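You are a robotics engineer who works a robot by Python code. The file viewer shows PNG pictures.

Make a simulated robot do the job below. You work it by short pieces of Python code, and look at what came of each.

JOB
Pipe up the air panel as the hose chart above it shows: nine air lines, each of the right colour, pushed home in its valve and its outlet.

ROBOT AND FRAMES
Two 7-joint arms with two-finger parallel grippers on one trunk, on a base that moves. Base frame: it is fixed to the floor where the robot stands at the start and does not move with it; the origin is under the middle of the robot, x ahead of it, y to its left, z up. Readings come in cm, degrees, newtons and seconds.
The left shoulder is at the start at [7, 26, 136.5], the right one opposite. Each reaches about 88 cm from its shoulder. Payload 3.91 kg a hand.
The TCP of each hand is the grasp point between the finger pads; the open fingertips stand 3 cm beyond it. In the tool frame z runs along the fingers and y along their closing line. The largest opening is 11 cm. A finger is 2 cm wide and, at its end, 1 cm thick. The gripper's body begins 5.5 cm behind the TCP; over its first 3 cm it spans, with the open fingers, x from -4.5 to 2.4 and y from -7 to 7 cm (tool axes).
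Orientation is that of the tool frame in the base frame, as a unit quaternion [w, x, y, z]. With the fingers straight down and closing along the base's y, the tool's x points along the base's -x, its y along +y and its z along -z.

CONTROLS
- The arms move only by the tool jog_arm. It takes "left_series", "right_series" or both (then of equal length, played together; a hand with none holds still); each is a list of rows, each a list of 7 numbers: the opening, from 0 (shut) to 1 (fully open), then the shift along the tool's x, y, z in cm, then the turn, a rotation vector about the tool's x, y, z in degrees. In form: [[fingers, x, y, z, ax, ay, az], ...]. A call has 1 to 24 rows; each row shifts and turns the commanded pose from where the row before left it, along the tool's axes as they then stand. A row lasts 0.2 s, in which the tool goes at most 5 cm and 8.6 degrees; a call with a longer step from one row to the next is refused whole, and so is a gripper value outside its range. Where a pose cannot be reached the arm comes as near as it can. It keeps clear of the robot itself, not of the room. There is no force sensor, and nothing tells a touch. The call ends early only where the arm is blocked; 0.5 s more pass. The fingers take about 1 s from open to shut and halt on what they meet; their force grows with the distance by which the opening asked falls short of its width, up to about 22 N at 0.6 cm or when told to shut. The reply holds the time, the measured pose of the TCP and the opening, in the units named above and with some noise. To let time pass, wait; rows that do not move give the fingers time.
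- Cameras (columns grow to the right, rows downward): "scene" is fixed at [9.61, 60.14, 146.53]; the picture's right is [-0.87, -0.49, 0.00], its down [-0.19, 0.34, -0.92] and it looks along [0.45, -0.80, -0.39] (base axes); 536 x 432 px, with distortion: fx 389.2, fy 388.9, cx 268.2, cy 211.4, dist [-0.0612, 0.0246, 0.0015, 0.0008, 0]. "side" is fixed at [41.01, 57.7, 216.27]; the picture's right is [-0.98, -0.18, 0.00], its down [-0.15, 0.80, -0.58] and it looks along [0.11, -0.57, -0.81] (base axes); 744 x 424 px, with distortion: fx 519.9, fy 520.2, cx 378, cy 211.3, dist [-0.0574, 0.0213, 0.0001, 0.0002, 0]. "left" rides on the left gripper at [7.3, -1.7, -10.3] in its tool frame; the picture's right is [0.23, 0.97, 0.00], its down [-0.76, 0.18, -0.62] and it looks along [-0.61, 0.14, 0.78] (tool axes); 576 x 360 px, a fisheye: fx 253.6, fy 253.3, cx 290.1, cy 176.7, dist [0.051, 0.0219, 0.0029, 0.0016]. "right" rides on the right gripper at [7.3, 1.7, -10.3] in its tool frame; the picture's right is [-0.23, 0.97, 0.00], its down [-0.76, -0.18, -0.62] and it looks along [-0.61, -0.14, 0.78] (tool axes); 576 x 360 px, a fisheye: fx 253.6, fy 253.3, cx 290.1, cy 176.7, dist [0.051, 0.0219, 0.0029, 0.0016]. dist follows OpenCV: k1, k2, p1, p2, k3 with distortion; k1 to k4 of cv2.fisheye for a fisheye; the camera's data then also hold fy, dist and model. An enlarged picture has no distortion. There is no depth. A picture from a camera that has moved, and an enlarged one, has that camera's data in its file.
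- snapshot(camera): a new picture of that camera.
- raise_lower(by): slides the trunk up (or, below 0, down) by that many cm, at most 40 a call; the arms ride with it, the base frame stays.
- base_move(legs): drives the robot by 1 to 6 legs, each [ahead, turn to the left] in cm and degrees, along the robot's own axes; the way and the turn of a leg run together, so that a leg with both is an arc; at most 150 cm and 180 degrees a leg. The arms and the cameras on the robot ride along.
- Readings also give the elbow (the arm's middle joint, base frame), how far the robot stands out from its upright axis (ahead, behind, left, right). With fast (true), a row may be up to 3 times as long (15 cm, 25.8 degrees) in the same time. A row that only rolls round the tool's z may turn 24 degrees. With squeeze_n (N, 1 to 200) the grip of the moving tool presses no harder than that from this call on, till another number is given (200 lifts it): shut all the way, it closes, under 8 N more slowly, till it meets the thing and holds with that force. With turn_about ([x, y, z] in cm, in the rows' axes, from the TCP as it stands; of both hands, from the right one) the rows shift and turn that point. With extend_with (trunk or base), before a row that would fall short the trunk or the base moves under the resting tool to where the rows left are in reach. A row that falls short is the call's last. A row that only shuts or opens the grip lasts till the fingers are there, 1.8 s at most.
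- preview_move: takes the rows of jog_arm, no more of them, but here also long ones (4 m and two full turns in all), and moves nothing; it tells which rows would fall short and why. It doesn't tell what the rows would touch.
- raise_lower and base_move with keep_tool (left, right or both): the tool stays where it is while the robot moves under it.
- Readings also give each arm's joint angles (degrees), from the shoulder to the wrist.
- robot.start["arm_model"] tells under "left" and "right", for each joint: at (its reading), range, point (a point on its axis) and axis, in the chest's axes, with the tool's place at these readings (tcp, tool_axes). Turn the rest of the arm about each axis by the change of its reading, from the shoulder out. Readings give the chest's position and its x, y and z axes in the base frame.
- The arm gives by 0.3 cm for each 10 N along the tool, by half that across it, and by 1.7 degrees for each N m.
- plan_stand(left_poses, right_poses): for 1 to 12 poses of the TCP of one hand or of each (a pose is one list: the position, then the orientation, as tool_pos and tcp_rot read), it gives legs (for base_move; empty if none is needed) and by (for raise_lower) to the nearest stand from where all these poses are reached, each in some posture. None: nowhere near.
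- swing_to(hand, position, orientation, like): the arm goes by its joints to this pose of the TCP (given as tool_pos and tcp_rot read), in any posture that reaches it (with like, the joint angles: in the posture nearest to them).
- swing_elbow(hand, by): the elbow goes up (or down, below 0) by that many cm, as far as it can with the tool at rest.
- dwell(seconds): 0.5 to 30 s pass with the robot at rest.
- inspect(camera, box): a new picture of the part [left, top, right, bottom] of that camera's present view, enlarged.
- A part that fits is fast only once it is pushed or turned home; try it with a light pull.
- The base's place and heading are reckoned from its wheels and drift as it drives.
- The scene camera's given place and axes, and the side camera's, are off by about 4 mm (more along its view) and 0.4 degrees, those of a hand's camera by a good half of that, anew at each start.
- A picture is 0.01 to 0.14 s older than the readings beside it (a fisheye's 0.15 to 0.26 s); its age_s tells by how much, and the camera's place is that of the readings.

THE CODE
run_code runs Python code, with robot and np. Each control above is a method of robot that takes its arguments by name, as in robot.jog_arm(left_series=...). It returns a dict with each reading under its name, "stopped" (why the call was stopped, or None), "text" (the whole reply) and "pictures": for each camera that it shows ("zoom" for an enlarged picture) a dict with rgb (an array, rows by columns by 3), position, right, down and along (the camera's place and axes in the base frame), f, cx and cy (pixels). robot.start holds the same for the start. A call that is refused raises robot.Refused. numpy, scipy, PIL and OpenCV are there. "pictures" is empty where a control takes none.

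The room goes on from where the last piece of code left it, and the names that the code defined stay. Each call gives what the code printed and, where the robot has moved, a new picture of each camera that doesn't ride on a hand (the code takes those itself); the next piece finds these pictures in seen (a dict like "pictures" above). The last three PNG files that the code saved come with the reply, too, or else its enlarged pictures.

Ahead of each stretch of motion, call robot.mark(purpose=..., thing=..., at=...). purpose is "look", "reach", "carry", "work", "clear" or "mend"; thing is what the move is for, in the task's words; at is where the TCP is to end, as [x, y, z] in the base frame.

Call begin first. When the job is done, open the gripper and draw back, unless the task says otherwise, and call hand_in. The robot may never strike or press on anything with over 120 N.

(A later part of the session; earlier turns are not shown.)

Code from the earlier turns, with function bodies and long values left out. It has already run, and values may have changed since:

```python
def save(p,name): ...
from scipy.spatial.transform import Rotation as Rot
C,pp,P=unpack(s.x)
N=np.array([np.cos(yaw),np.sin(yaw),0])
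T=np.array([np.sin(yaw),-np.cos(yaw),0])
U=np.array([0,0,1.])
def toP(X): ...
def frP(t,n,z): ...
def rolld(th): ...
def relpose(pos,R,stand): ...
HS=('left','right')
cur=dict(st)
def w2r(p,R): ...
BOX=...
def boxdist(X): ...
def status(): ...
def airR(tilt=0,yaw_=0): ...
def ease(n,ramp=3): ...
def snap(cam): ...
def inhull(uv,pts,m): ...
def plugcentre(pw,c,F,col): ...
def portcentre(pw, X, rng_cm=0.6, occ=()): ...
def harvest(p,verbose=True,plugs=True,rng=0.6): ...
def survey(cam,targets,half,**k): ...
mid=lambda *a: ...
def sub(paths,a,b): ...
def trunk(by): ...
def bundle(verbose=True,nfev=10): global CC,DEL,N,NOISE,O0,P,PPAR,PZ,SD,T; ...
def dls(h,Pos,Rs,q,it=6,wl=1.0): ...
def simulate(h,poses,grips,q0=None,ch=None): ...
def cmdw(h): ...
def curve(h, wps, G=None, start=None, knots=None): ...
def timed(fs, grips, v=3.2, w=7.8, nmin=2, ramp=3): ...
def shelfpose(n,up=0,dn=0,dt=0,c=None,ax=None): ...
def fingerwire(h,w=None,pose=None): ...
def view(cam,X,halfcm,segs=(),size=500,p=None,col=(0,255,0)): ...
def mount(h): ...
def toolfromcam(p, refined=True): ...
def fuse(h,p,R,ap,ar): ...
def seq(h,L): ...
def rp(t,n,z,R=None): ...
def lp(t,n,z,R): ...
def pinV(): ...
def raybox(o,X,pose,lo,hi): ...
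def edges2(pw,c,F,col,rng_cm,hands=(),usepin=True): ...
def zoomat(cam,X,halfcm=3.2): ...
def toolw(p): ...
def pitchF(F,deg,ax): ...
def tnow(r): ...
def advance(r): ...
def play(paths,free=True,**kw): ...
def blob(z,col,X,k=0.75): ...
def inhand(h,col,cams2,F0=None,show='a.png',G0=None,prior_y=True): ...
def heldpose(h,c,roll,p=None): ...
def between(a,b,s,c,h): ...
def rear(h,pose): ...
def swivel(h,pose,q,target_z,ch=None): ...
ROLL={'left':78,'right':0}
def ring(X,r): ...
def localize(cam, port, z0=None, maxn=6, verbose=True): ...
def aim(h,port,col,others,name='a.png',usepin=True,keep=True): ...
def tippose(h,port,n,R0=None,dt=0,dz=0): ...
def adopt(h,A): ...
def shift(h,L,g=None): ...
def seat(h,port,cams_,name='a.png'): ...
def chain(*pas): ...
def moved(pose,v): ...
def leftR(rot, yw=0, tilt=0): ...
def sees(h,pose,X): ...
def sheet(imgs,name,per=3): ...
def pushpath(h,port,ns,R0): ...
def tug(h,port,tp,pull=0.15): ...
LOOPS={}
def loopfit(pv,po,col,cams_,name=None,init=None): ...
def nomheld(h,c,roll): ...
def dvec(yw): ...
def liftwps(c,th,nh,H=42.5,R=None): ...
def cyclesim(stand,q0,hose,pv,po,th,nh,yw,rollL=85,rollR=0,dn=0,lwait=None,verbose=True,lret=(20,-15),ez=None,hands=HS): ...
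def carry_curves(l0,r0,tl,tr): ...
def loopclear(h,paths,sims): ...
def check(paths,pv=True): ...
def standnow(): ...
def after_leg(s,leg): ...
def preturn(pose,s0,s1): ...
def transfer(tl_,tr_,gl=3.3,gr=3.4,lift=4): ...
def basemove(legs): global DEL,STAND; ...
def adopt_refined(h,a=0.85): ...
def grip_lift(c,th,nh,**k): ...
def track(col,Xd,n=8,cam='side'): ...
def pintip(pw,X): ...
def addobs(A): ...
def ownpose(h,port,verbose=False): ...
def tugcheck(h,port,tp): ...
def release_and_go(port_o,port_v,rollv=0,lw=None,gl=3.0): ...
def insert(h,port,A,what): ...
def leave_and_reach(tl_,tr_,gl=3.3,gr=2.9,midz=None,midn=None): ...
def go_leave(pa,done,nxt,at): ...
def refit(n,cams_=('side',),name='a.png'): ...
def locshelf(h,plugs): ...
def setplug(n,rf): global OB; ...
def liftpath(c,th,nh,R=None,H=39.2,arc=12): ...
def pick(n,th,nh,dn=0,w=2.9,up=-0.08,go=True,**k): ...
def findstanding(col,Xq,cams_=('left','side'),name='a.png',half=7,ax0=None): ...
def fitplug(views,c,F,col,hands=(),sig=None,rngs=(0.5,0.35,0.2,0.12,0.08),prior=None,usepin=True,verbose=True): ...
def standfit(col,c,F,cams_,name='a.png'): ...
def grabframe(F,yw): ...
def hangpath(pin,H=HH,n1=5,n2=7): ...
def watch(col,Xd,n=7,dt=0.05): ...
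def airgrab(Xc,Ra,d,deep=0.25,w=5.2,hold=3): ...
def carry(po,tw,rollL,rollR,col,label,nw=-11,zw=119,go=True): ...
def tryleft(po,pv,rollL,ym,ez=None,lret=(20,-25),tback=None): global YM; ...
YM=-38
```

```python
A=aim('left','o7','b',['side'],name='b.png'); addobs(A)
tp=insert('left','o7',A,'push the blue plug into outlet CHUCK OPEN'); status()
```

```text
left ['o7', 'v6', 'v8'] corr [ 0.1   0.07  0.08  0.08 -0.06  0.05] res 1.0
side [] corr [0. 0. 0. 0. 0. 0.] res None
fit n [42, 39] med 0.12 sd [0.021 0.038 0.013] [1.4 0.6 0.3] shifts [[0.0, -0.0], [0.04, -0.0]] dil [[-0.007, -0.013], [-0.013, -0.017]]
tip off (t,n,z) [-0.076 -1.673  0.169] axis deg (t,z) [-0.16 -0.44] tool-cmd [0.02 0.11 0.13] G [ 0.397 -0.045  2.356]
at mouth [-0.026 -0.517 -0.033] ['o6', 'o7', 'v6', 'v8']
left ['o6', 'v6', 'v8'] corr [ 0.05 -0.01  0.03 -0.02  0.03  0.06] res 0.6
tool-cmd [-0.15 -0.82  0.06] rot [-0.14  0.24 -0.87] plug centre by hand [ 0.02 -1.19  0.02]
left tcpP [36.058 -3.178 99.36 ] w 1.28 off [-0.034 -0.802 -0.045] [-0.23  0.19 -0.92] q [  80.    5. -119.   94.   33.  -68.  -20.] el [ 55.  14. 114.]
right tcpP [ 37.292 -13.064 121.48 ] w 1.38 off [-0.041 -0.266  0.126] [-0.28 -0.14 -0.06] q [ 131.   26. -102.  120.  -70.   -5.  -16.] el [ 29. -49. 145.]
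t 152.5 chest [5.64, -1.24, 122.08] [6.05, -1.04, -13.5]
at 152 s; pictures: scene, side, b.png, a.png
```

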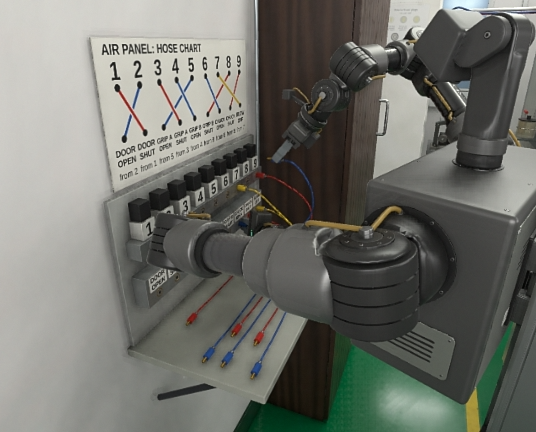

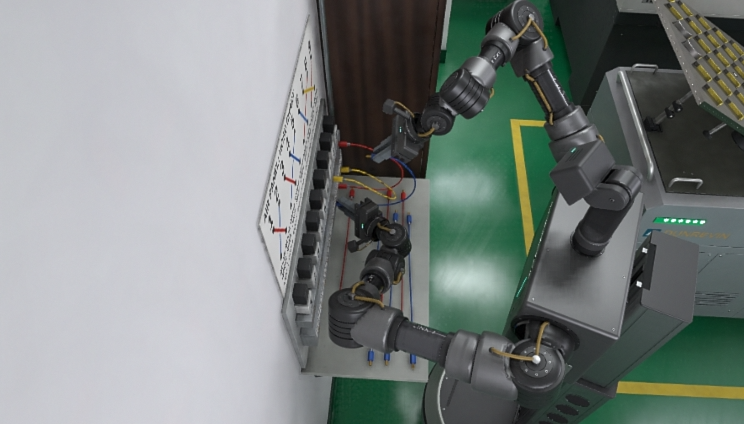

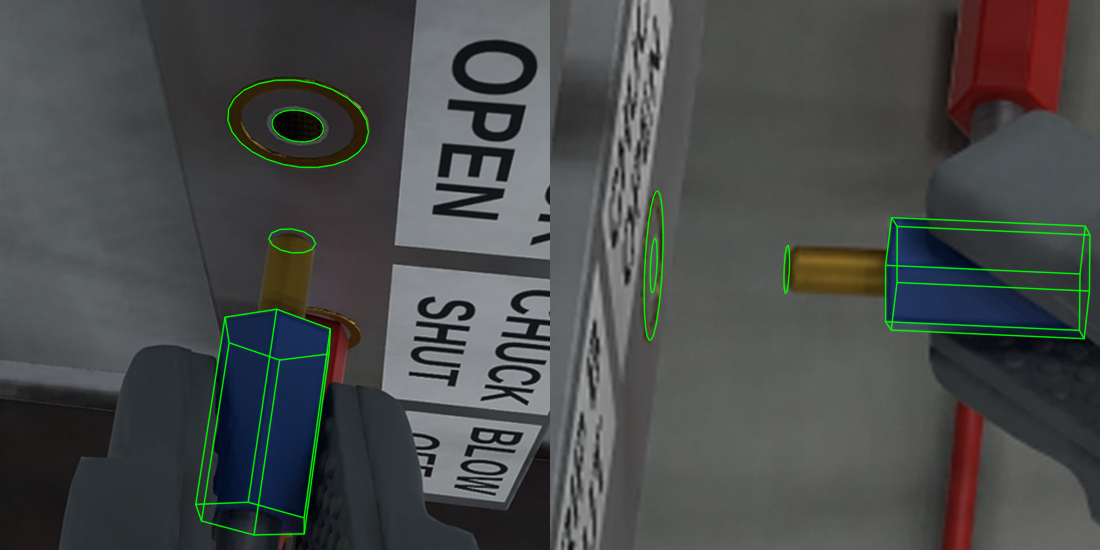

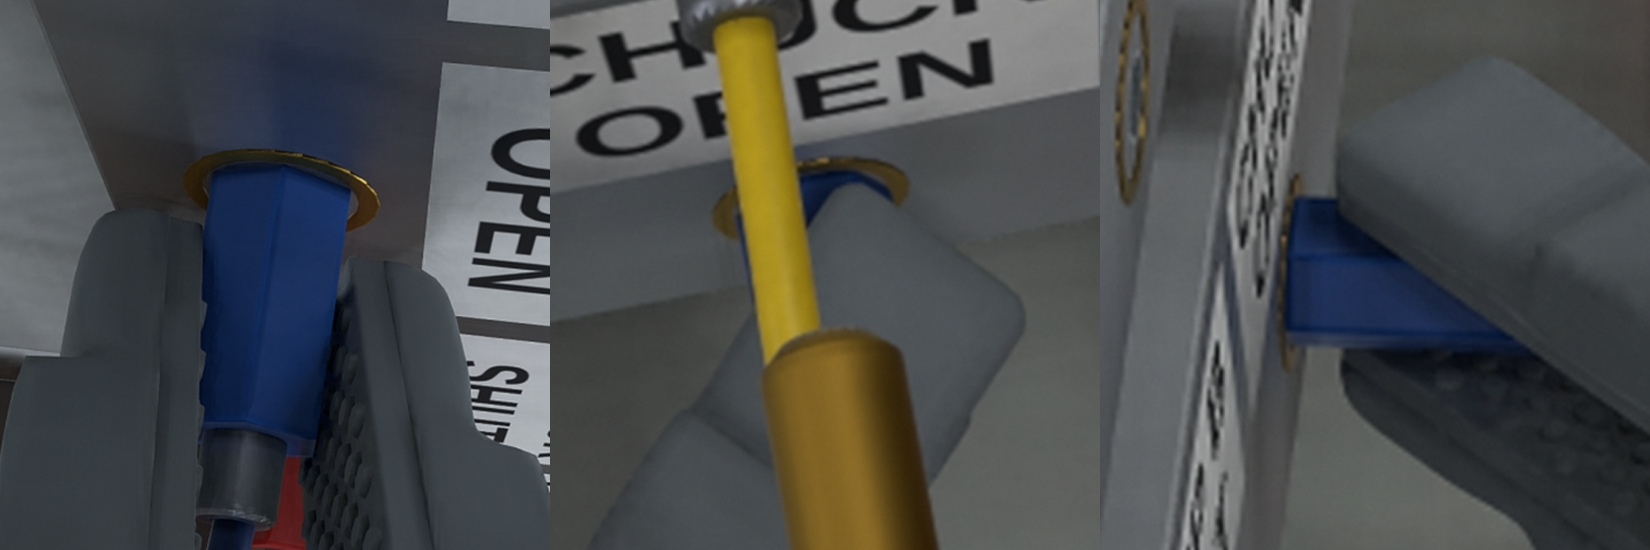

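```python
print(tugcheck('left','o7',tp))
def second(po,pv,rollv,col,done,label,lw=None,others=('left','side','scene'),go=True):
    pa,tr,lw=release_and_go(po,pv,rollv,lw); ok=check(pa); print(sees('left',lw,P[pv]-1.5*N))
    if ok and go:
        robot.mark(purpose='clear',thing=done,at=[float(x) for x in w2r(*lw)[0]]); play(sub(pa,0,2),free=False)
        robot.mark(purpose='carry',thing=label,at=[float(x) for x in w2r(*tr)[0]]); play(sub(pa,2,99)); status()
        A=aim('right',pv,col,others); save(snap('left'),'b.png'); return A
second('o7','v6',0,'b','','',go=False)
second('o7','v6',0,'b','','',lw=lp(21,-11,100,leftR(20,-35)),go=False)
save(snap('left'),'a.png')
```

```text
pull 0.14 cm; plug at -1.19 -> -1.19
True
rows 17
left err 0.00 margin 11 q_end [  85.   35. -134.  133.   45.  -42.  -17.] el [ 55.  34. 117.] {'Hlowrail': (0.43, 1), 'Hwall': (3.92, 1), 'Auprail': (2.13, 7), 'Avalves': (1.72, 6), 'Awall': (2.61, 12)}
right err 0.00 margin 14 q_end [ 118.   16. -105.  111.  -63.  -16.  -15.] el [ 37. -43. 139.] {'Huprail': (3.4, 16), 'Hvalves': (4.01, 16), 'Acab': (4.61, 16)}
arm-arm 8.9 at 10
  loops left {'v7o9': (1.9, 0, 0)}
preview: every row is in reach
(array([424., 103.]), False, 29)
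rows 16
left err 0.00 margin 17 q_end [  88.   38. -129.  127.   29.  -27.   -7.] el [ 54.  36. 119.] {'Hlowrail': (0.43, 1), 'Hwall': (3.92, 1), 'Auprail': (2.06, 6), 'Avalves': (1.74, 6), 'Awall': (2.59, 10)}
right err 0.00 margin 14 q_end [ 118.   16. -105.  111.  -63.  -16.  -15.] el [ 37. -43. 139.] {'Huprail': (3.4, 15), 'Hvalves': (4.01, 15), 'Acab': (4.6, 15)}
arm-arm 8.9 at 9
  loops left {'v7o9': (1.9, 0, 0)}
preview: every row is in reach
(array([445.,  88.]), False, 27)
at 153 s; pictures: scene, side, a.png
```

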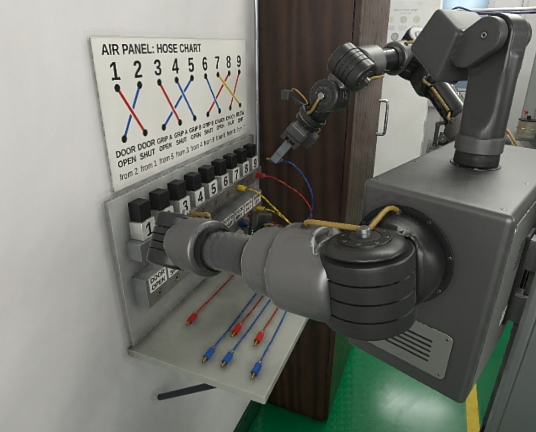

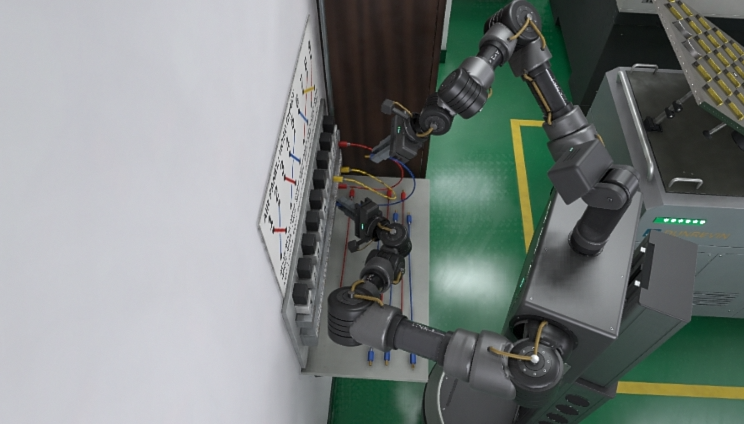

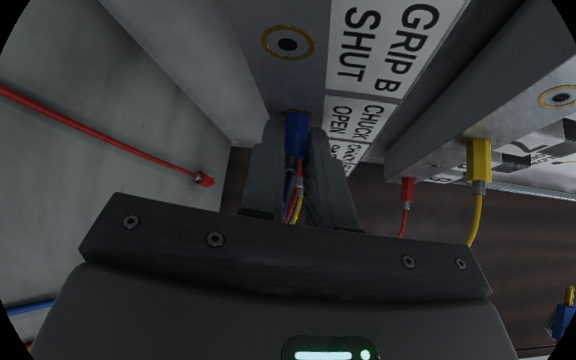

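```python
A=second('o7','v6',0,'b','blue plug in CHUCK OPEN','blue air line to valve 6',lw=lp(21,-11,100,leftR(20,-32)))
```

```text
rows 16
left err 0.00 margin 15 q_end [  87.   37. -130.  129.   32.  -32.   -9.] el [ 54.  35. 119.] {'Hlowrail': (0.43, 1), 'Hwall': (3.92, 1), 'Auprail': (2.1, 6), 'Avalves': (1.72, 6), 'Awall': (2.6, 11)}
right err 0.00 margin 14 q_end [ 118.   16. -105.  111.  -63.  -16.  -15.] el [ 37. -43. 139.] {'Huprail': (3.4, 15), 'Hvalves': (4.01, 15), 'Acab': (4.6, 15)}
arm-arm 8.9 at 9
  loops left {'v7o9': (1.9, 0, 0)}
preview: every row is in reach
(array([440.,  92.]), False, 27)
left tcpP [ 18.828 -11.715 100.65 ] w 2.95 off [ 0.039  0.061 -0.056] [-0.22 -0.16 -0.05] q [  82.   40. -123.  128.   27.  -32.  -10.] el [ 53.  37. 117.]
right tcpP [ 31.164  -6.24  112.54 ] w 1.38 off [ 0.087 -0.096  0.126] [-0.08  0.09 -0.11] q [ 118.   16. -106.  111.  -62.  -16.  -15.] el [ 38. -43. 139.]
t 157.5 chest [6.01, -1.12, 122.3] [6.06, -1.04, -13.5]
right ['o5', 'v4', 'v5', 'v6', 'v8'] corr [ 0.3   0.03 -0.12 -0.09 -0.    0.04] res 0.7
left ['o6', 'v5', 'v6', 'v8'] corr [ 0.03  0.07  0.1   0.09 -0.12  0.19] res 1.4
side [] corr [0. 0. 0. 0. 0. 0.] res None
scene ['v6', 'v8'] corr [-0.01 -0.01 -0.    0.   -0.   -0.  ] res 0.7
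fit n [40, 74, 49, 41] med 0.2 sd [0.007 0.01  0.01 ] [1.6 0.2 0.3] shifts [[0.0, 0.0], [0.04, -0.01], [-0.01, 0.03], [-0.05, -0.01]] dil [[-0.028, -0.027], [-0.003, -0.007], [-0.007, -0.017], [-0.012, -0.007]]
tip off (t,n,z) [ 0.308 -1.882 -0.016] axis deg (t,z) [-0.24 -0.49] tool-cmd [ 0.3  -0.1   0.02] G [-0.081 -0.082  3.003]
at 158 s; pictures: scene, side, a.png, b.png
```

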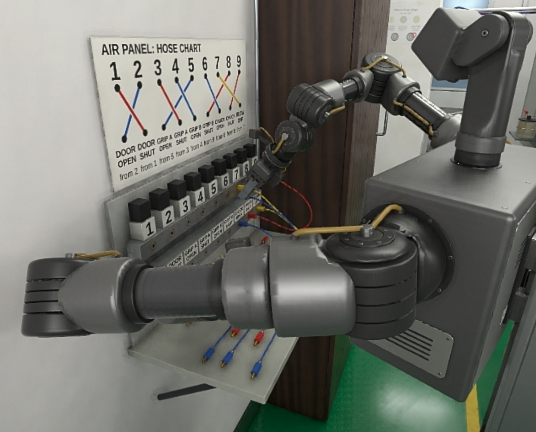

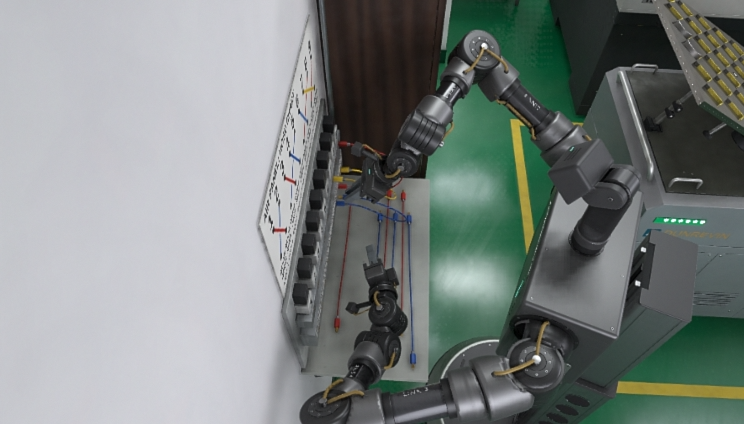

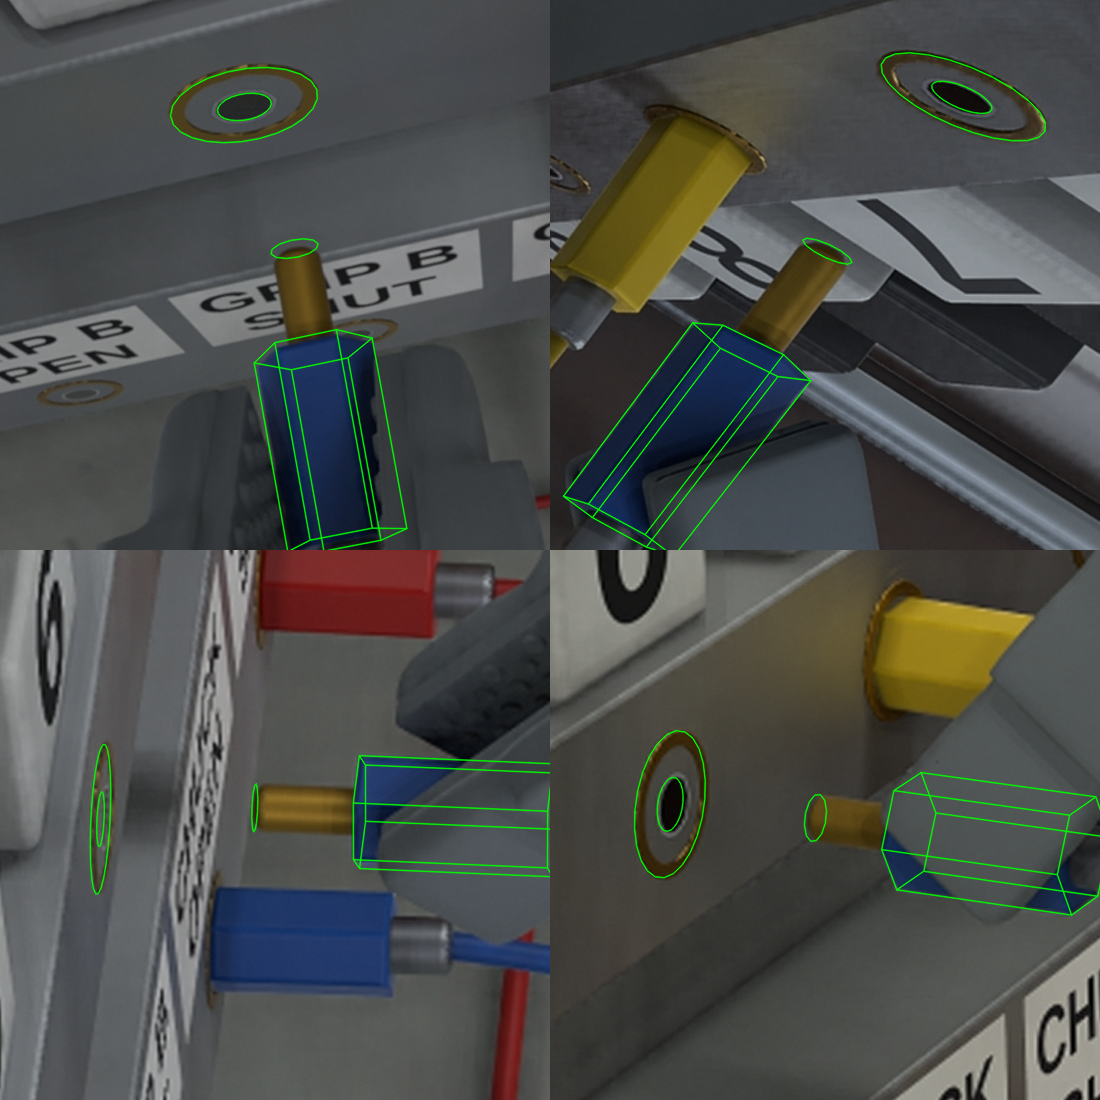

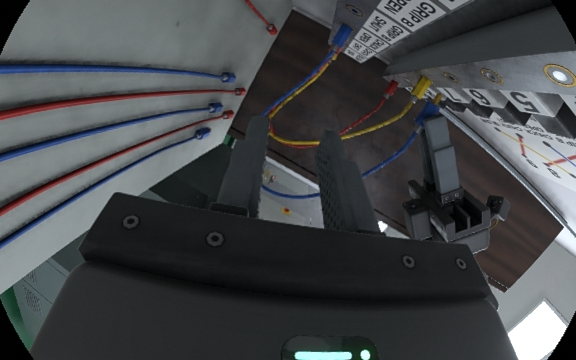

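```python
import inspect as _i
print(A if not isinstance(A,dict) else {k:(np.round(v,2) if isinstance(v,np.ndarray) and v.size<20 else type(v)) for k,v in A.items()})
status()
```

```text
{'c': array([ 63.09, -19.73, 110.08]), 'F': array([[ 0.99,  0.12, -0.01],
       [ 0.12, -0.99,  0.03],
       [-0.01, -0.03, -1.  ]]), 'tp': <class 'tuple'>, 'e': array([ 0.31, -1.88, -0.02]), 'ang': array([-0.24, -0.49]), 'Ls': <class 'list'>}
left tcpP [ 18.828 -11.715 100.65 ] w 2.95 off [ 0.039  0.061 -0.056] [-0.22 -0.16 -0.05] q [  82.   40. -123.  128.   27.  -32.  -10.] el [ 53.  37. 117.]
right tcpP [ 31.164  -6.24  112.54 ] w 1.38 off [ 0.087 -0.096  0.126] [-0.08  0.09 -0.11] q [ 118.   16. -106.  111.  -62.  -16.  -15.] el [ 38. -43. 139.]
t 157.5 chest [6.01, -1.12, 122.3] [6.06, -1.04, -13.5]
at 158 s; pictures: none, as the robot has not moved
```

```python
addobs(A); tp=insert('right','v6',A,'push the blue plug into valve 6')
```

```text
at mouth [-0.099 -0.343 -0.068] ['o4', 'v4', 'v5', 'v6', 'v8']
right ['v5', 'v8'] corr [ 0.08 -0.04  0.03  0.01  0.01  0.06] res 0.3
tool-cmd [-0.02 -0.73  0.1 ] rot [-0.27  0.21  0.26] plug centre by hand [-0.02 -1.09 -0.05]
at 161 s; pictures: scene, side, a.png
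```

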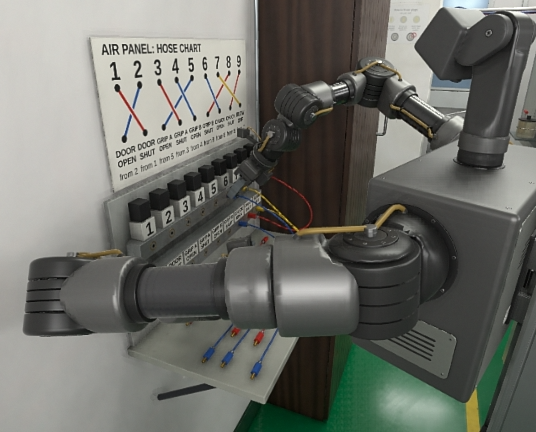

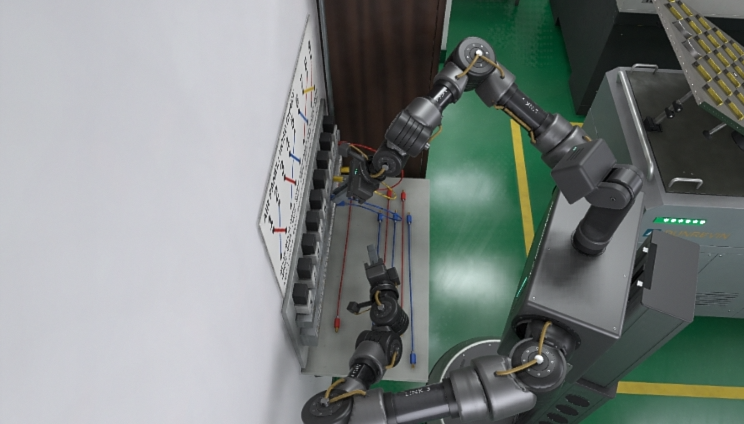

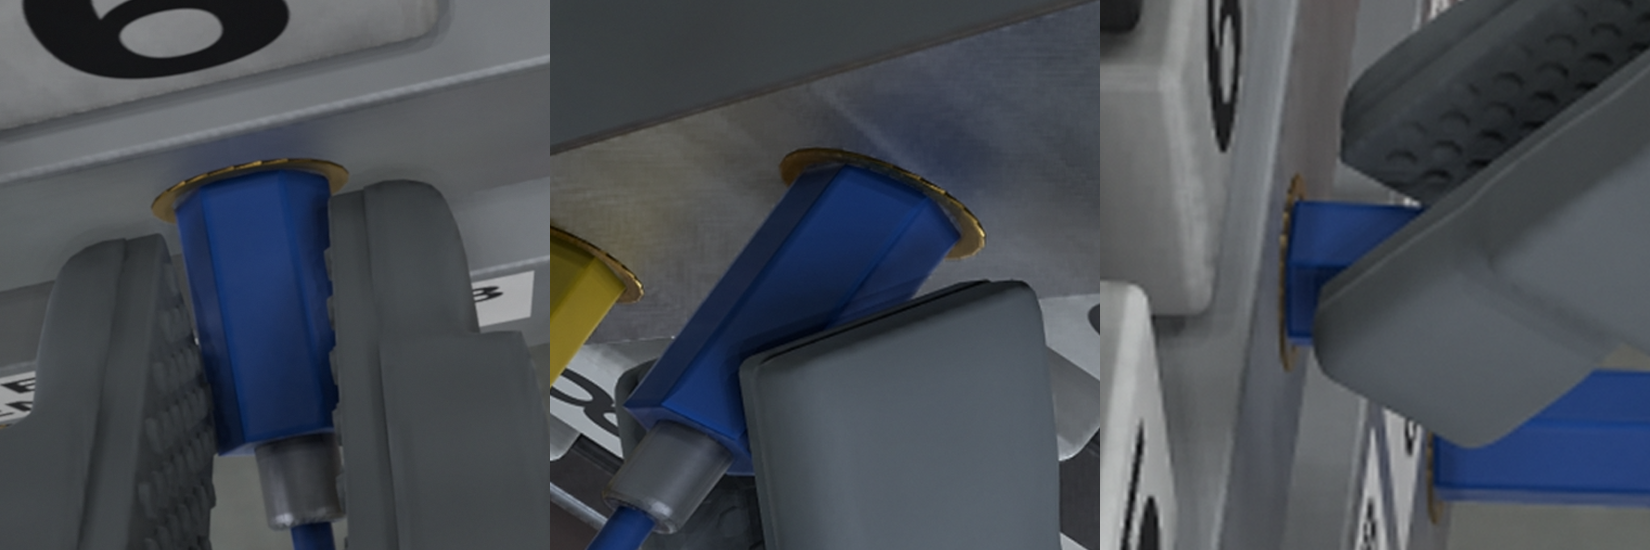

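```python
print(tugcheck('right','v6',tp)); loopfit('v6','o7','b',['left','side','scene'],name='a.png')
```

```text
pull 0.13 cm; plug at -1.09 -> -1.09
True
v6o7 [[31.0, -3.2, 110.1], [30.9, -6.5, 109.5], [30.6, -10.5, 108.0], [30.3, -15.3, 105.6], [31.6, -18.0, 102.4], [35.1, -16.4, 98.9], [37.9, -12.6, 96.9], [37.8, -9.0, 97.4], [36.9, -6.5, 98.6], [37.0, -5.1, 99.1]]
at 161 s; pictures: scene, side, a.png
```

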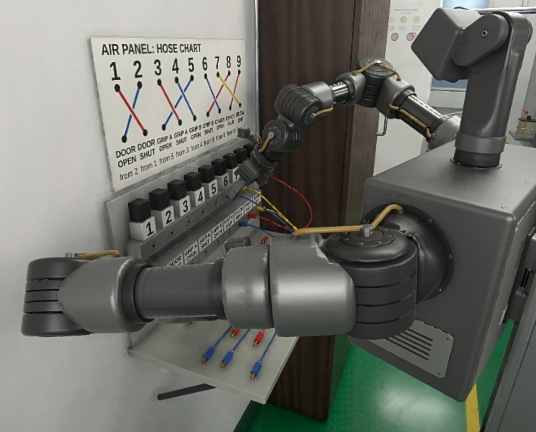

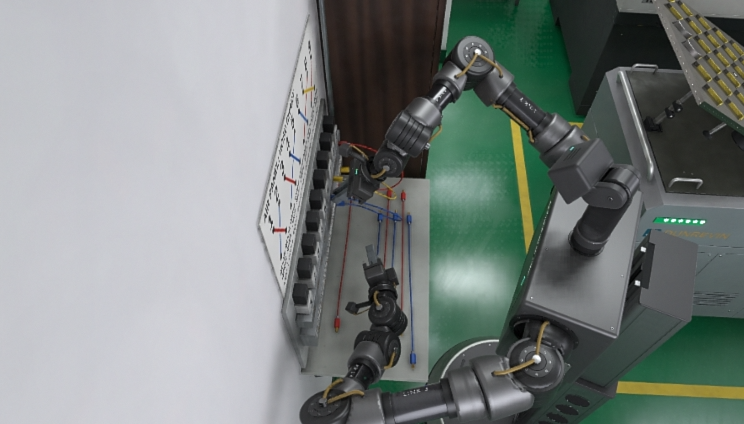

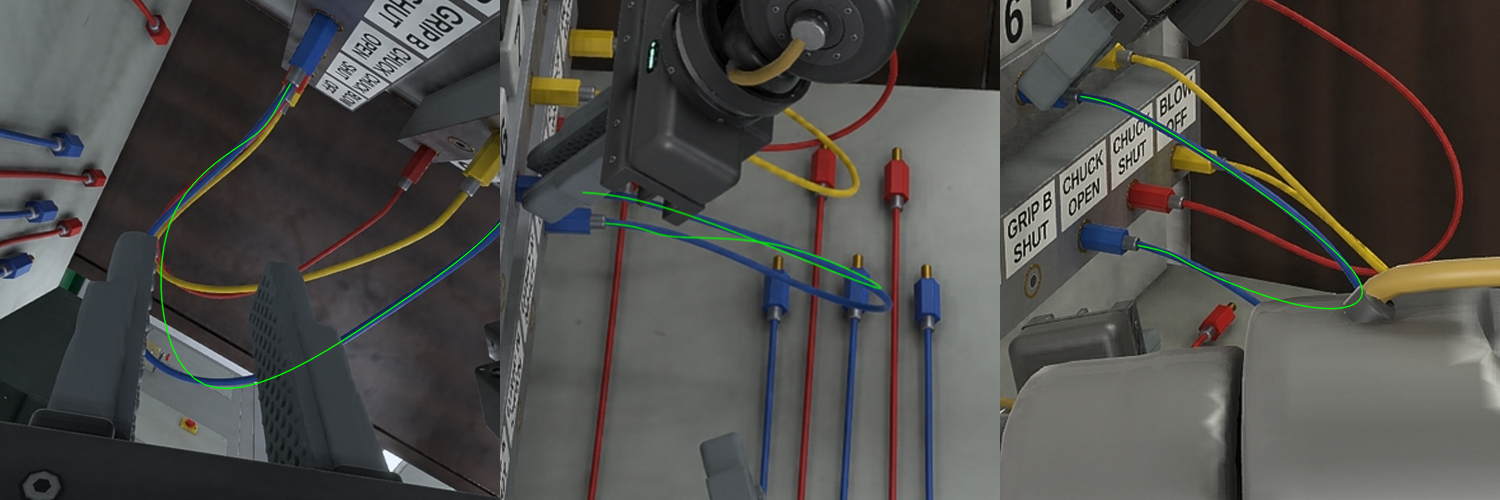

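```python
YM=-38
s0=standnow(); print(s0, P['v1'],P['v9'],T,N)
q0={h:np.array(cur[h+'_joint angles']) for h in HS}
for st in [s0,after_leg(s0,[-3,6.5])]:
    print('STAND',st.round(1))
    q=cyclesim(st,q0,'h0','v8','o6',14,-7.5,0,rollL=80,rollR=0,dn=-3.2,lret=(20,-32),lwait=lp(-5,-12,96,airR(-20)))
    q=cyclesim(st,q,'h3','v4','o5',8,-12.4,0,rollL=80,rollR=0,dn=0,lret=(20,-32),lwait=lp(-12,-12,96,airR(-20)))
print({k:toP(P[k]).round(1).tolist() for k in P if k[0]=='h'})
print(BOX)
```

```text
[  6.024  -1.293 -13.512 122.25 ] [ 63.7    11.869 110.074] [ 69.627 -37.339 110.074] [ 0.12  -0.993  0.   ] [0.993 0.12  0.   ]
STAND [  6.   -1.3 -13.5 122.2]
grasp   | r e0.0 m16 j6 27 lowrail 0.8 q[  91   -7 -118   72  -25   26 -108] el[ 45 -30 121] aa 10
lift    | r e0.0 m18 j6 66 uprail 0.8 q[ 131    3 -106   66  -40   66  -97] el[ 35 -34 147] aa 9
air     | l e0.0 m12 j6 11 valves 1.2 q[ 101   29 -126  112  -16   -8   96] el[ 56  30 127] aa 16
carry   | l e0.0 m6 j6 62 valves 2.1 q[  67    9 -117  105   78  -62  -66] el[ 53  17 106] | r e0.0 m20 j6 56 cab 7.4 q[ 130   38 -105  115  -64   -2  -30] el[ 26 -54 142] aa 17
push    | l e0.0 m15 j6 62 shelf 3.2 q[  70   13 -115  102   61  -61  -49] el[ 54  20 108] aa 19
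back    | l e0.0 m16 j6 59 wall 3.7 q[  81   39 -120  128   25  -33   -9] el[ 54  36 116] | r e0.0 m21 j6 10 cab 3.0 q[ 116   28 -109   99  -54  -10  -39] el[ 34 -51 136] aa 18
return  | l e0.0 m9 j6 32 wall 4.4 q[ 103   83 -135  128  -10   15   60] el[ 35  57 122] | r e0.0 m23 j6 27 cab 1.8 q[ 100    0 -109   83  -33   27 -104] el[ 44 -34 128] aa 11
grasp   | r e0.0 m11 j6 14 lowrail 6.8 q[  89  -12 -112   81  -29   13 -102] el[ 45 -27 120] aa 9
lift    | r e0.0 m12 j6 54 uprail 6.8 q[130   3 -92  76 -46  54 -90] el[ 36 -34 146] aa 8
air     | l e0.0 m12 j6 22 wall 3.5 q[ 101   37 -128  126  -16  -16   93] el[ 54  35 127] aa 16
carry   | l e0.0 m10 j6 53 shelf 2.5 q[  53   19 -101  116   74  -53  -82] el[ 49  25 100] | r e0.0 m12 j6 45 cab 7.8 q[129  12 -96 117 -72  -5  -2] el[ 34 -40 146] aa 13
push    | l e0.0 m16 j6 54 shelf 2.8 q[  58   23 -102  112   61  -54  -65] el[ 51  27 103] aa 13
back    | l e0.0 m8 j6 53 shelf 4.1 q[  77   62 -118  136   19  -19  -16] el[ 45  49 116] | r e0.0 m13 j6 13 cab 9.4 q[ 118   -4 -103   95  -65  -13  -10] el[ 41 -31 139] aa 11
return  | l e0.0 m7 j6 27 wall 10.0 q[  92   94 -119  124  -20   27   54] el[ 28  59 121] | r e0.0 m14 j6 14 cab 5.6 q[  97   -5 -102   92  -37   14  -96] el[ 44 -30 126] aa 10
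STAND [  3.1  -0.8  -7.  122.2]
grasp   | r e0.0 m24 j6 27 lowrail 0.8 q[  91    1 -117   73  -26   26 -109] el[ 45 -30 121] aa 10
lift    | r e0.0 m25 j6 65 uprail 0.8 q[ 131    8 -109   66  -43   65  -99] el[ 35 -34 146] aa 9
air     | l e0.0 m13 j6 15 uprail 2.0 q[ 100   19 -125   99  -15    2   95] el[ 51  29 127] aa 16
carry   | l e0.0 m15 j6 66 uprail 3.5 q[  82    1 -129   96   48  -66  -21] el[ 50  18 115] | r e0.0 m18 j6 55 cab 7.4 q[ 131   44 -108  115  -66   -2  -32] el[ 26 -54 141] aa 17
push    | l e0.0 m21 j6 62 shelf 7.1 q[  81    4 -124   91   38  -59  -16] el[ 50  20 114] aa 19
back    | l e0.0 m21 j6 57 uprail 7.8 q[  89   27 -126  117   24  -26    2] el[ 49  35 120] | r e0.0 m19 j6 10 cab 3.1 q[ 116   36 -111   99  -55  -10  -41] el[ 34 -51 136] aa 18
return  | l e0.0 m10 j6 25 wall 8.6 q[ 103   66 -137  120   -1   18   65] el[ 35  55 124] | r e0.0 m22 j6 27 cab 2.1 q[ 100    8 -110   84  -33   27 -104] el[ 44 -34 128] aa 11
grasp   | r e0.0 m19 j6 13 lowrail 6.8 q[  89   -4 -112   82  -29   13 -102] el[ 45 -27 120] aa 9
lift    | r e0.0 m20 j6 54 uprail 6.8 q[130   9 -96  77 -47  54 -91] el[ 36 -34 146] aa 8
air     | l e0.0 m12 j6 24 uprail 6.3 q[ 100   28 -126  114  -16   -7   92] el[ 49  35 127] aa 16
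carry   | l e0.0 m21 j6 58 shelf 4.2 q[  71   13 -119  105   60  -58  -48] el[ 49  26 109] | r e0.0 m11 j6 45 cab 7.9 q[130  19 -99 118 -73  -5  -3] el[ 34 -40 146] aa 13
push    | l e0.0 m30 j6 56 shelf 4.9 q[  73   15 -116  101   47  -54  -35] el[ 49  27 110] aa 13
back    | l e0.0 m18 j6 53 shelf 6.4 q[  87   49 -125  126   21  -14   -7] el[ 43  48 119] | r e0.0 m12 j6 14 cab 9.4 q[ 117    3 -106   96  -65  -14  -10] el[ 41 -31 139] aa 11
return  | l e0.0 m13 j6 29 wall 10.0 q[ 104   76 -134  116  -11   29   59] el[ 29  59 123] | r e0.0 m13 j6 14 cab 5.8 q[  98    2 -104   93  -36   14  -95] el[ 44 -30 127] aa 10
{'h0L': [6.1, -3.0, 88.7], 'h0R': [48.7, -3.0, 88.7], 'h1L': [-0.0, -5.9, 88.7], 'h1R': [42.6, -5.9, 88.7], 'h2L': [8.1, -8.6, 88.7], 'h2R': [50.8, -8.3, 88.7], 'h3L': [-2.2, -12.4, 88.7], 'h3R': [40.4, -12.2, 88.7], 'h4L': [6.7, -14.3, 88.7], 'h4R': [49.3, -14.4, 88.7], 'h5L': [-1.8, -16.5, 88.7], 'h5R': [40.8, -16.8, 88.7], 'h6L': [6.2, -19.8, 88.7], 'h6R': [48.7, -18.8, 88.7], 'h7L': [-2.2, -23.0, 88.7], 'h7R': [40.3, -20.8, 88.7], 'h8L': [8.5, -24.2, 88.7], 'h8R': [51.0, -24.2, 88.7]}
{'shelf': ([-7, -26.9, 86.6], [56.1, 4, np.float64(88.12412210630883)]), 'lowrail': ([-3.8, 0, 97.5], [53.3, 4, 104.2]), 'uprail': ([-3.8, 0, 108.4], [53.3, 4, 112]), 'valves': ([-2.2, 0.4, 112], [52, 4, 120.3]), 'wall': ([-150, 3.5, 0], [150, 30, 300]), 'cab': ([60.7, -26.5, 0], [121, 10, 260])}
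at 161 s; pictures: none, as the robot has not moved
```

```python
import io,contextlib,re
seq=[('h0','v8','o6',14,-7.5,0,-3.2),('h3','v4','o5',8,-12.4,0,0),('h4','v3','o4',5,-14.3,0,0),('h5','v5','o3',2,-16.5,-15,0),('h6','v1','o2',0,-19.8,-30,0),('h7','v2','o1',-3,-21,-30,0)]
def evalstand(st,seq,q0,rollL=80,show=False):
    q=dict(q0); print('STAND',np.round(st,1))
    for hz,pv,po,th,nh,yw,dn in seq:
        b=io.StringIO()
        with contextlib.redirect_stdout(b): q=cyclesim(st,q,hz,pv,po,th,nh,yw,rollL=rollL,rollR=0,dn=dn,lret=(20,-32),lwait=lp(th-17,-14 if nh>-15 else -20,96,airR(-20,yw)))
        if show: print(b.getvalue())
        out=''
        for h in 'lr':
            L=[(ln.split()[0],)+m for ln in b.getvalue().splitlines() for m in re.findall(r'\| '+h+r' e([\d.]+) m(-?\d+) j6 (\d+) (\w+) (-?[\d.]+)',ln)]
            w=min(L,key=lambda x:float(x[5])); m=min(L,key=lambda x:int(x[2]))
            out+=f" | {h} e{max(float(x[1]) for x in L)} m{m[2]}({m[0]}) j6 {max(int(x[3]) for x in L)} {w[4]} {w[5]}({w[0]})"
        print(' ',pv,po,out)
for leg,dz in [([-3,6.5],0),([-4,10],0),([-4,10],4),([-5,14],0),([-5,14],4),([-7,18],2)]:
    st=after_leg(s0,leg); st[3]+=dz; evalstand(st,seq,q0)
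```

```text
STAND [  3.1  -0.8  -7.  122.2]
  v8 o6  | l e0.0 m10(return) j6 66 uprail 2.0(air) | r e0.0 m18(carry) j6 65 lowrail 0.8(grasp)
  v4 o5  | l e0.0 m12(air) j6 58 shelf 4.2(carry) | r e0.0 m11(carry) j6 54 cab 5.8(return)
  v3 o4  | l e0.0 m13(air) j6 52 shelf 3.8(carry) | r e0.0 m10(carry) j6 50 cab 4.7(return)
  v5 o3  | l e0.0 m15(return) j6 47 shelf 4.1(carry) | r e0.0 m9(carry) j6 46 cab 3.4(return)
  v1 o2  | l e0.0 m11(carry) j6 51 shelf 7.0(carry) | r e2.1 m0(back) j6 41 cab 5.0(return)
  v2 o1  | l e0.0 m9(carry) j6 53 wall 8.5(return) | r e0.0 m8(carry) j6 39 valves 10.8(back)
STAND [  2.1  -0.7  -3.5 122.2]
  v8 o6  | l e0.0 m10(return) j6 63 uprail 2.0(air) | r e0.0 m16(carry) j6 64 lowrail 0.8(grasp)
  v4 o5  | l e0.0 m11(return) j6 58 shelf 5.7(carry) | r e0.0 m11(carry) j6 53 cab 5.6(return)
  v3 o4  | l e0.0 m13(air) j6 52 shelf 4.7(carry) | r e0.0 m10(carry) j6 49 cab 4.5(return)
  v5 o3  | l e0.0 m13(air) j6 47 shelf 4.8(carry) | r e0.0 m9(carry) j6 45 cab 3.2(return)
  v1 o2  | l e0.0 m16(carry) j6 54 uprail 7.4(air) | r e0.0 m2(back) j6 41 cab 5.0(return)
  v2 o1  | l e0.0 m14(carry) j6 56 wall 8.5(return) | r e0.0 m9(carry) j6 39 valves 10.8(back)
STAND [  2.1  -0.7  -3.5 126.2]
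  v8 o6  | l e0.0 m10(return) j6 60 uprail 2.0(air) | r e0.0 m19(carry) j6 58 lowrail 0.8(grasp)
  v4 o5  | l e0.0 m11(return) j6 54 shelf 5.7(carry) | r e0.0 m12(carry) j6 47 cab 5.2(return)
  v3 o4  | l e0.0 m12(return) j6 48 shelf 5.0(carry) | r e0.0 m10(carry) j6 43 cab 4.4(return)
  v5 o3  | l e0.0 m13(air) j6 42 shelf 5.2(carry) | r e0.0 m9(carry) j6 39 cab 2.4(return)
  v1 o2  | l e0.0 m14(air) j6 53 uprail 7.4(air) | r e0.0 m1(back) j6 35 cab 5.2(return)
  v2 o1  | l e0.0 m17(carry) j6 56 wall 8.5(return) | r e0.0 m9(carry) j6 33 valves 10.8(back)
STAND [  1.1  -0.7   0.5 122.2]
  v8 o6  | l e0.0 m10(return) j6 59 uprail 2.0(air) | r e0.0 m14(carry) j6 63 lowrail 0.8(grasp)
  v4 o5  | l e0.0 m11(return) j6 57 uprail 6.9(air) | r e0.0 m11(carry) j6 52 cab 5.4(return)
  v3 o4  | l e0.0 m12(return) j6 52 shelf 5.9(carry) | r e0.0 m10(carry) j6 48 cab 4.3(return)
  v5 o3  | l e0.0 m13(air) j6 46 shelf 5.7(carry) | r e0.0 m9(carry) j6 44 cab 2.9(return)
  v1 o2  | l e0.0 m13(air) j6 57 uprail 7.4(air) | r e0.0 m6(back) j6 41 cab 5.1(return)
  v2 o1  | l e0.0 m17(air) j6 60 wall 8.5(return) | r e0.0 m10(carry) j6 39 valves 10.8(back)
STAND [  1.1  -0.7   0.5 126.2]
  v8 o6  | l e0.0 m10(carry) j6 57 uprail 2.0(air) | r e0.0 m17(carry) j6 57 cab 0.7(return)
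  v4 o5  | l e0.0 m10(return) j6 53 uprail 6.9(air) | r e0.0 m12(carry) j6 46 cab 5.0(return)
  v3 o4  | l e0.0 m12(return) j6 48 shelf 6.0(carry) | r e0.0 m10(carry) j6 42 cab 4.2(return)
  v5 o3  | l e0.0 m12(air) j6 42 shelf 5.9(carry) | r e0.0 m9(carry) j6 38 cab 2.1(return)
  v1 o2  | l e0.0 m13(air) j6 57 uprail 7.4(air) | r e0.0 m5(back) j6 35 cab 5.3(return)
  v2 o1  | l e0.0 m15(air) j6 59 wall 8.5(return) | r e0.0 m10(carry) j6 33 valves 10.8(back)
STAND [ -1.   -0.7   4.5 124.2]
  v8 o6  | l e0.0 m10(carry) j6 52 uprail 2.0(air) | r e0.0 m14(carry) j6 60 lowrail 0.8(grasp)
  v4 o5  | l e0.0 m10(back) j6 52 uprail 6.9(air) | r e0.0 m11(carry) j6 50 cab 5.4(return)
  v3 o4  | l e0.0 m11(back) j6 48 shelf 7.4(carry) | r e0.0 m10(carry) j6 46 cab 4.5(return)
  v5 o3  | l e0.0 m11(return) j6 46 shelf 6.9(carry) | r e0.0 m9(carry) j6 42 cab 2.9(return)
  v1 o2  | l e0.0 m12(air) j6 62 uprail 7.4(air) | r e0.0 m10(carry) j6 38 cab 5.5(return)
  v2 o1  | l e0.0 m13(air) j6 65 wall 8.5(return) | r e0.0 m11(carry) j6 36 valves 10.8(back)
at 161 s; pictures: none, as the robot has not moved
```

```python
leg=[-5,14]; s0=standnow(); s1=after_leg(s0,leg); print(s1)
r0=cmdw('right'); r1=moved(r0,3.0*U-1.5*N)
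r2=between(r1,shelfpose('h0L',5),0.25,frP(27,-11,113),'right')
pa=chain({'right':([r0,r0],[2.0/11,2.8/11])},timed({'right':curve('right',[r1,r2])},{'right':2.8/11},v=3.0,nmin=6))
check(pa)
def sweep(poses,qs,s0,leg,n=7):
    for f in np.linspace(0,1,n):
        st=after_leg(s0,[leg[0]*f,leg[1]*f]); out=''
        for h in HS:
            pr,Rr=relpose(*poses[h],s0); Rb=Rot.from_euler('z',st[2],degrees=True).as_matrix(); ch=(np.array([st[0],st[1],st[3]]),Rb)
            o=simulate(h,[(Rb@pr+ch[0],Rb@Rr)],[0.27],q0=qs[h],ch=ch)[0]; S_=np.vstack([o['H'],o['A']]); cl={k:(d-S_[:,3]).min() for k,d in boxdist(S_[:,:3]).items()}
            lc=min((np.linalg.norm(C_[:,None]-S_[None,:,:3],axis=2)-S_[None,:,3]).min() for C_ in LOOPS.values())
            k=min(cl,key=cl.get); out+=f" | {h} {toP(Rb@pr+ch[0]).round(1)} {k} {cl[k]:.1f} loop {lc:.1f}"
        print(out)
sweep({'left':cmdw('left'),'right':r2},{'left':cur['left_joint angles'],'right':simulate('right',*pa['right'])[-1]['q']},s0,leg)
print({k:v for k,v in cur.items() if 'out' in k or 'stands' in k})
```

```text
[  1.056  -0.726   0.488 122.25 ]
rows 9
left err 0.00 margin 15 q_end [  83.   39. -123.  129.   27.  -32.  -10.] el [ 54.  37. 117.] {'Hlowrail': (5.37, 0), 'Awall': (4.04, 0)}
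right err 0.00 margin 21 q_end [ 120.   24. -100.  123.  -56.  -10.  -31.] el [ 34. -48. 140.] {'Hlowrail': (5.64, 1), 'Huprail': (0.4, 1), 'Hvalves': (1.14, 2), 'Hwall': (3.9, 1), 'Acab': (4.43, 5)}
arm-arm 10.2 at 8
  loops right {'v7o9': (3.4, 1, 2), 'v6o7': (1.0, 0, 3)}
preview: every row is in reach
 | left [ 18.8 -11.8 100.7] wall 4.0 loop 9.3 | right [ 27.7 -12.5 115.5] cab 4.8 loop 4.3
 | left [ 16.6 -12.1 100.7] wall 6.2 loop 11.2 | right [ 25.6 -12.5 115.5] cab 4.3 loop 5.4
 | left [ 14.4 -12.5 100.7] lowrail 7.2 loop 13.2 | right [ 23.4 -12.5 115.5] cab 4.2 loop 7.0
 | left [ 12.2 -13.  100.7] shelf 8.1 loop 15.2 | right [ 21.2 -12.7 115.5] cab 4.4 loop 9.0
 | left [ 10.1 -13.6 100.7] shelf 8.1 loop 17.3 | right [ 19.  -12.9 115.5] cab 5.0 loop 10.9
 | left [  8.  -14.2 100.7] shelf 8.1 loop 19.4 | right [ 16.9 -13.2 115.5] cab 5.8 loop 12.5
 | left [  5.9 -15.  100.7] shelf 8.1 loop 21.4 | right [ 14.7 -13.6 115.5] cab 6.9 loop 13.6
{'stands out': [64.1, 28.4, 55.9, 38.4], "left joints allow a turn about the tool's z of": [160.0, -180.0], "right joints allow a turn about the tool's z of": [200.0, -160.0]}
at 161 s; pictures: scene, side
```

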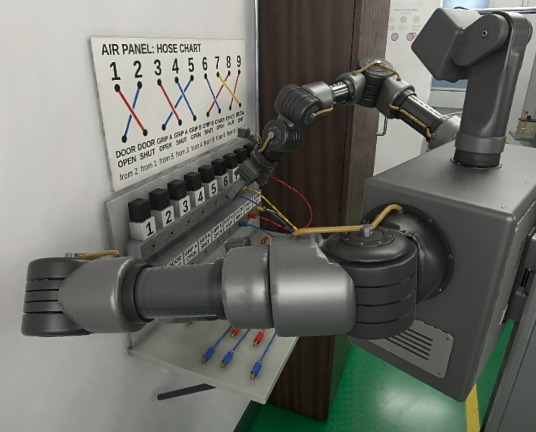

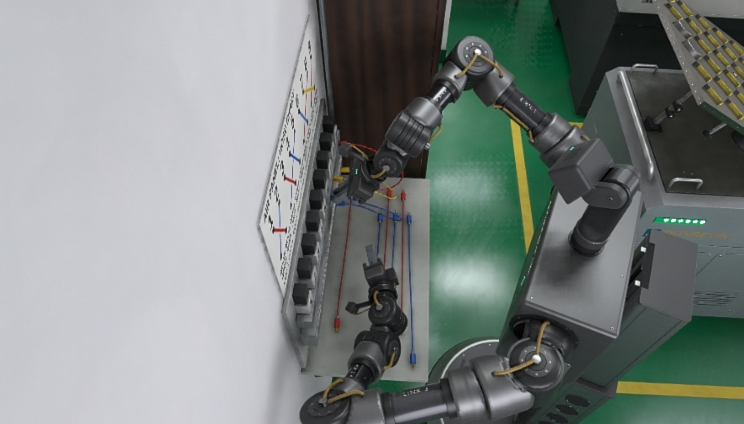

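```python
r2=between(r1,shelfpose('h0L',5),0.3,frP(24,-10.5,113),'right')
pa=chain({'right':([r0,r0],[2.0/11,2.8/11])},timed({'right':curve('right',[r1,r2])},{'right':2.8/11},v=3.0,nmin=6))
if check(pa):
    robot.mark(purpose='clear',thing='blue air line, valve 6 to CHUCK OPEN',at=[float(x) for x in w2r(*r2)[0]])
    play(sub(pa,0,2),free=False); play(sub(pa,2,99)); status()
    sweep({h:cmdw(h) for h in HS},{h:cur[h+'_joint angles'] for h in HS},standnow(),leg,5)
    sheet([snap('left')['rgb'],snap('right')['rgb']],'a.png',2)
```

```text
rows 10
left err 0.00 margin 15 q_end [  83.   39. -123.  129.   27.  -32.  -10.] el [ 54.  37. 117.] {'Hlowrail': (5.37, 0), 'Awall': (4.04, 0)}
right err 0.00 margin 21 q_end [120.  21. -99. 121. -54.  -9. -34.] el [ 35. -46. 140.] {'Hlowrail': (5.64, 1), 'Huprail': (0.4, 1), 'Hvalves': (1.17, 2), 'Hwall': (3.9, 1), 'Acab': (4.33, 7)}
arm-arm 8.4 at 9
  loops right {'v7o9': (3.4, 1, 2), 'v6o7': (1.0, 0, 3)}
preview: every row is in reach
left tcpP [ 18.778 -11.79  100.73 ] w 2.95 off [-0.009 -0.011  0.02 ] [-0.25 -0.15 -0.04] q [  83.   40. -123.  129.   27.  -32.  -10.] el [ 54.  37. 116.]
right tcpP [ 24.575 -12.094 115.36 ] w 2.77 off [-0.199 -0.081 -0.064] [-0.06 -0.19  0.08] q [120.  21. -99. 121. -54.  -9. -34.] el [ 36. -46. 140.]
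t 164.6 chest [5.98, -1.35, 122.16] [6.06, -1.04, -13.5]
 | left [ 18.8 -11.8 100.7] wall 4.1 loop 9.3 | right [ 24.8 -12.  115.4] cab 4.4 loop 5.8
 | left [ 15.5 -12.3 100.7] lowrail 6.7 loop 12.2 | right [ 21.5 -12.2 115.4] cab 4.4 loop 8.7
 | left [ 12.2 -13.  100.7] shelf 8.1 loop 15.3 | right [ 18.2 -12.5 115.4] cab 5.3 loop 11.5
 | left [  9.  -13.9 100.7] shelf 8.1 loop 18.3 | right [ 14.9 -13.  115.4] cab 6.7 loop 13.3
 | left [  5.9 -15.  100.7] shelf 8.1 loop 21.4 | right [ 11.7 -13.8 115.4] cab 8.5 loop 15.5
at 165 s; pictures: scene, side, a.png
```

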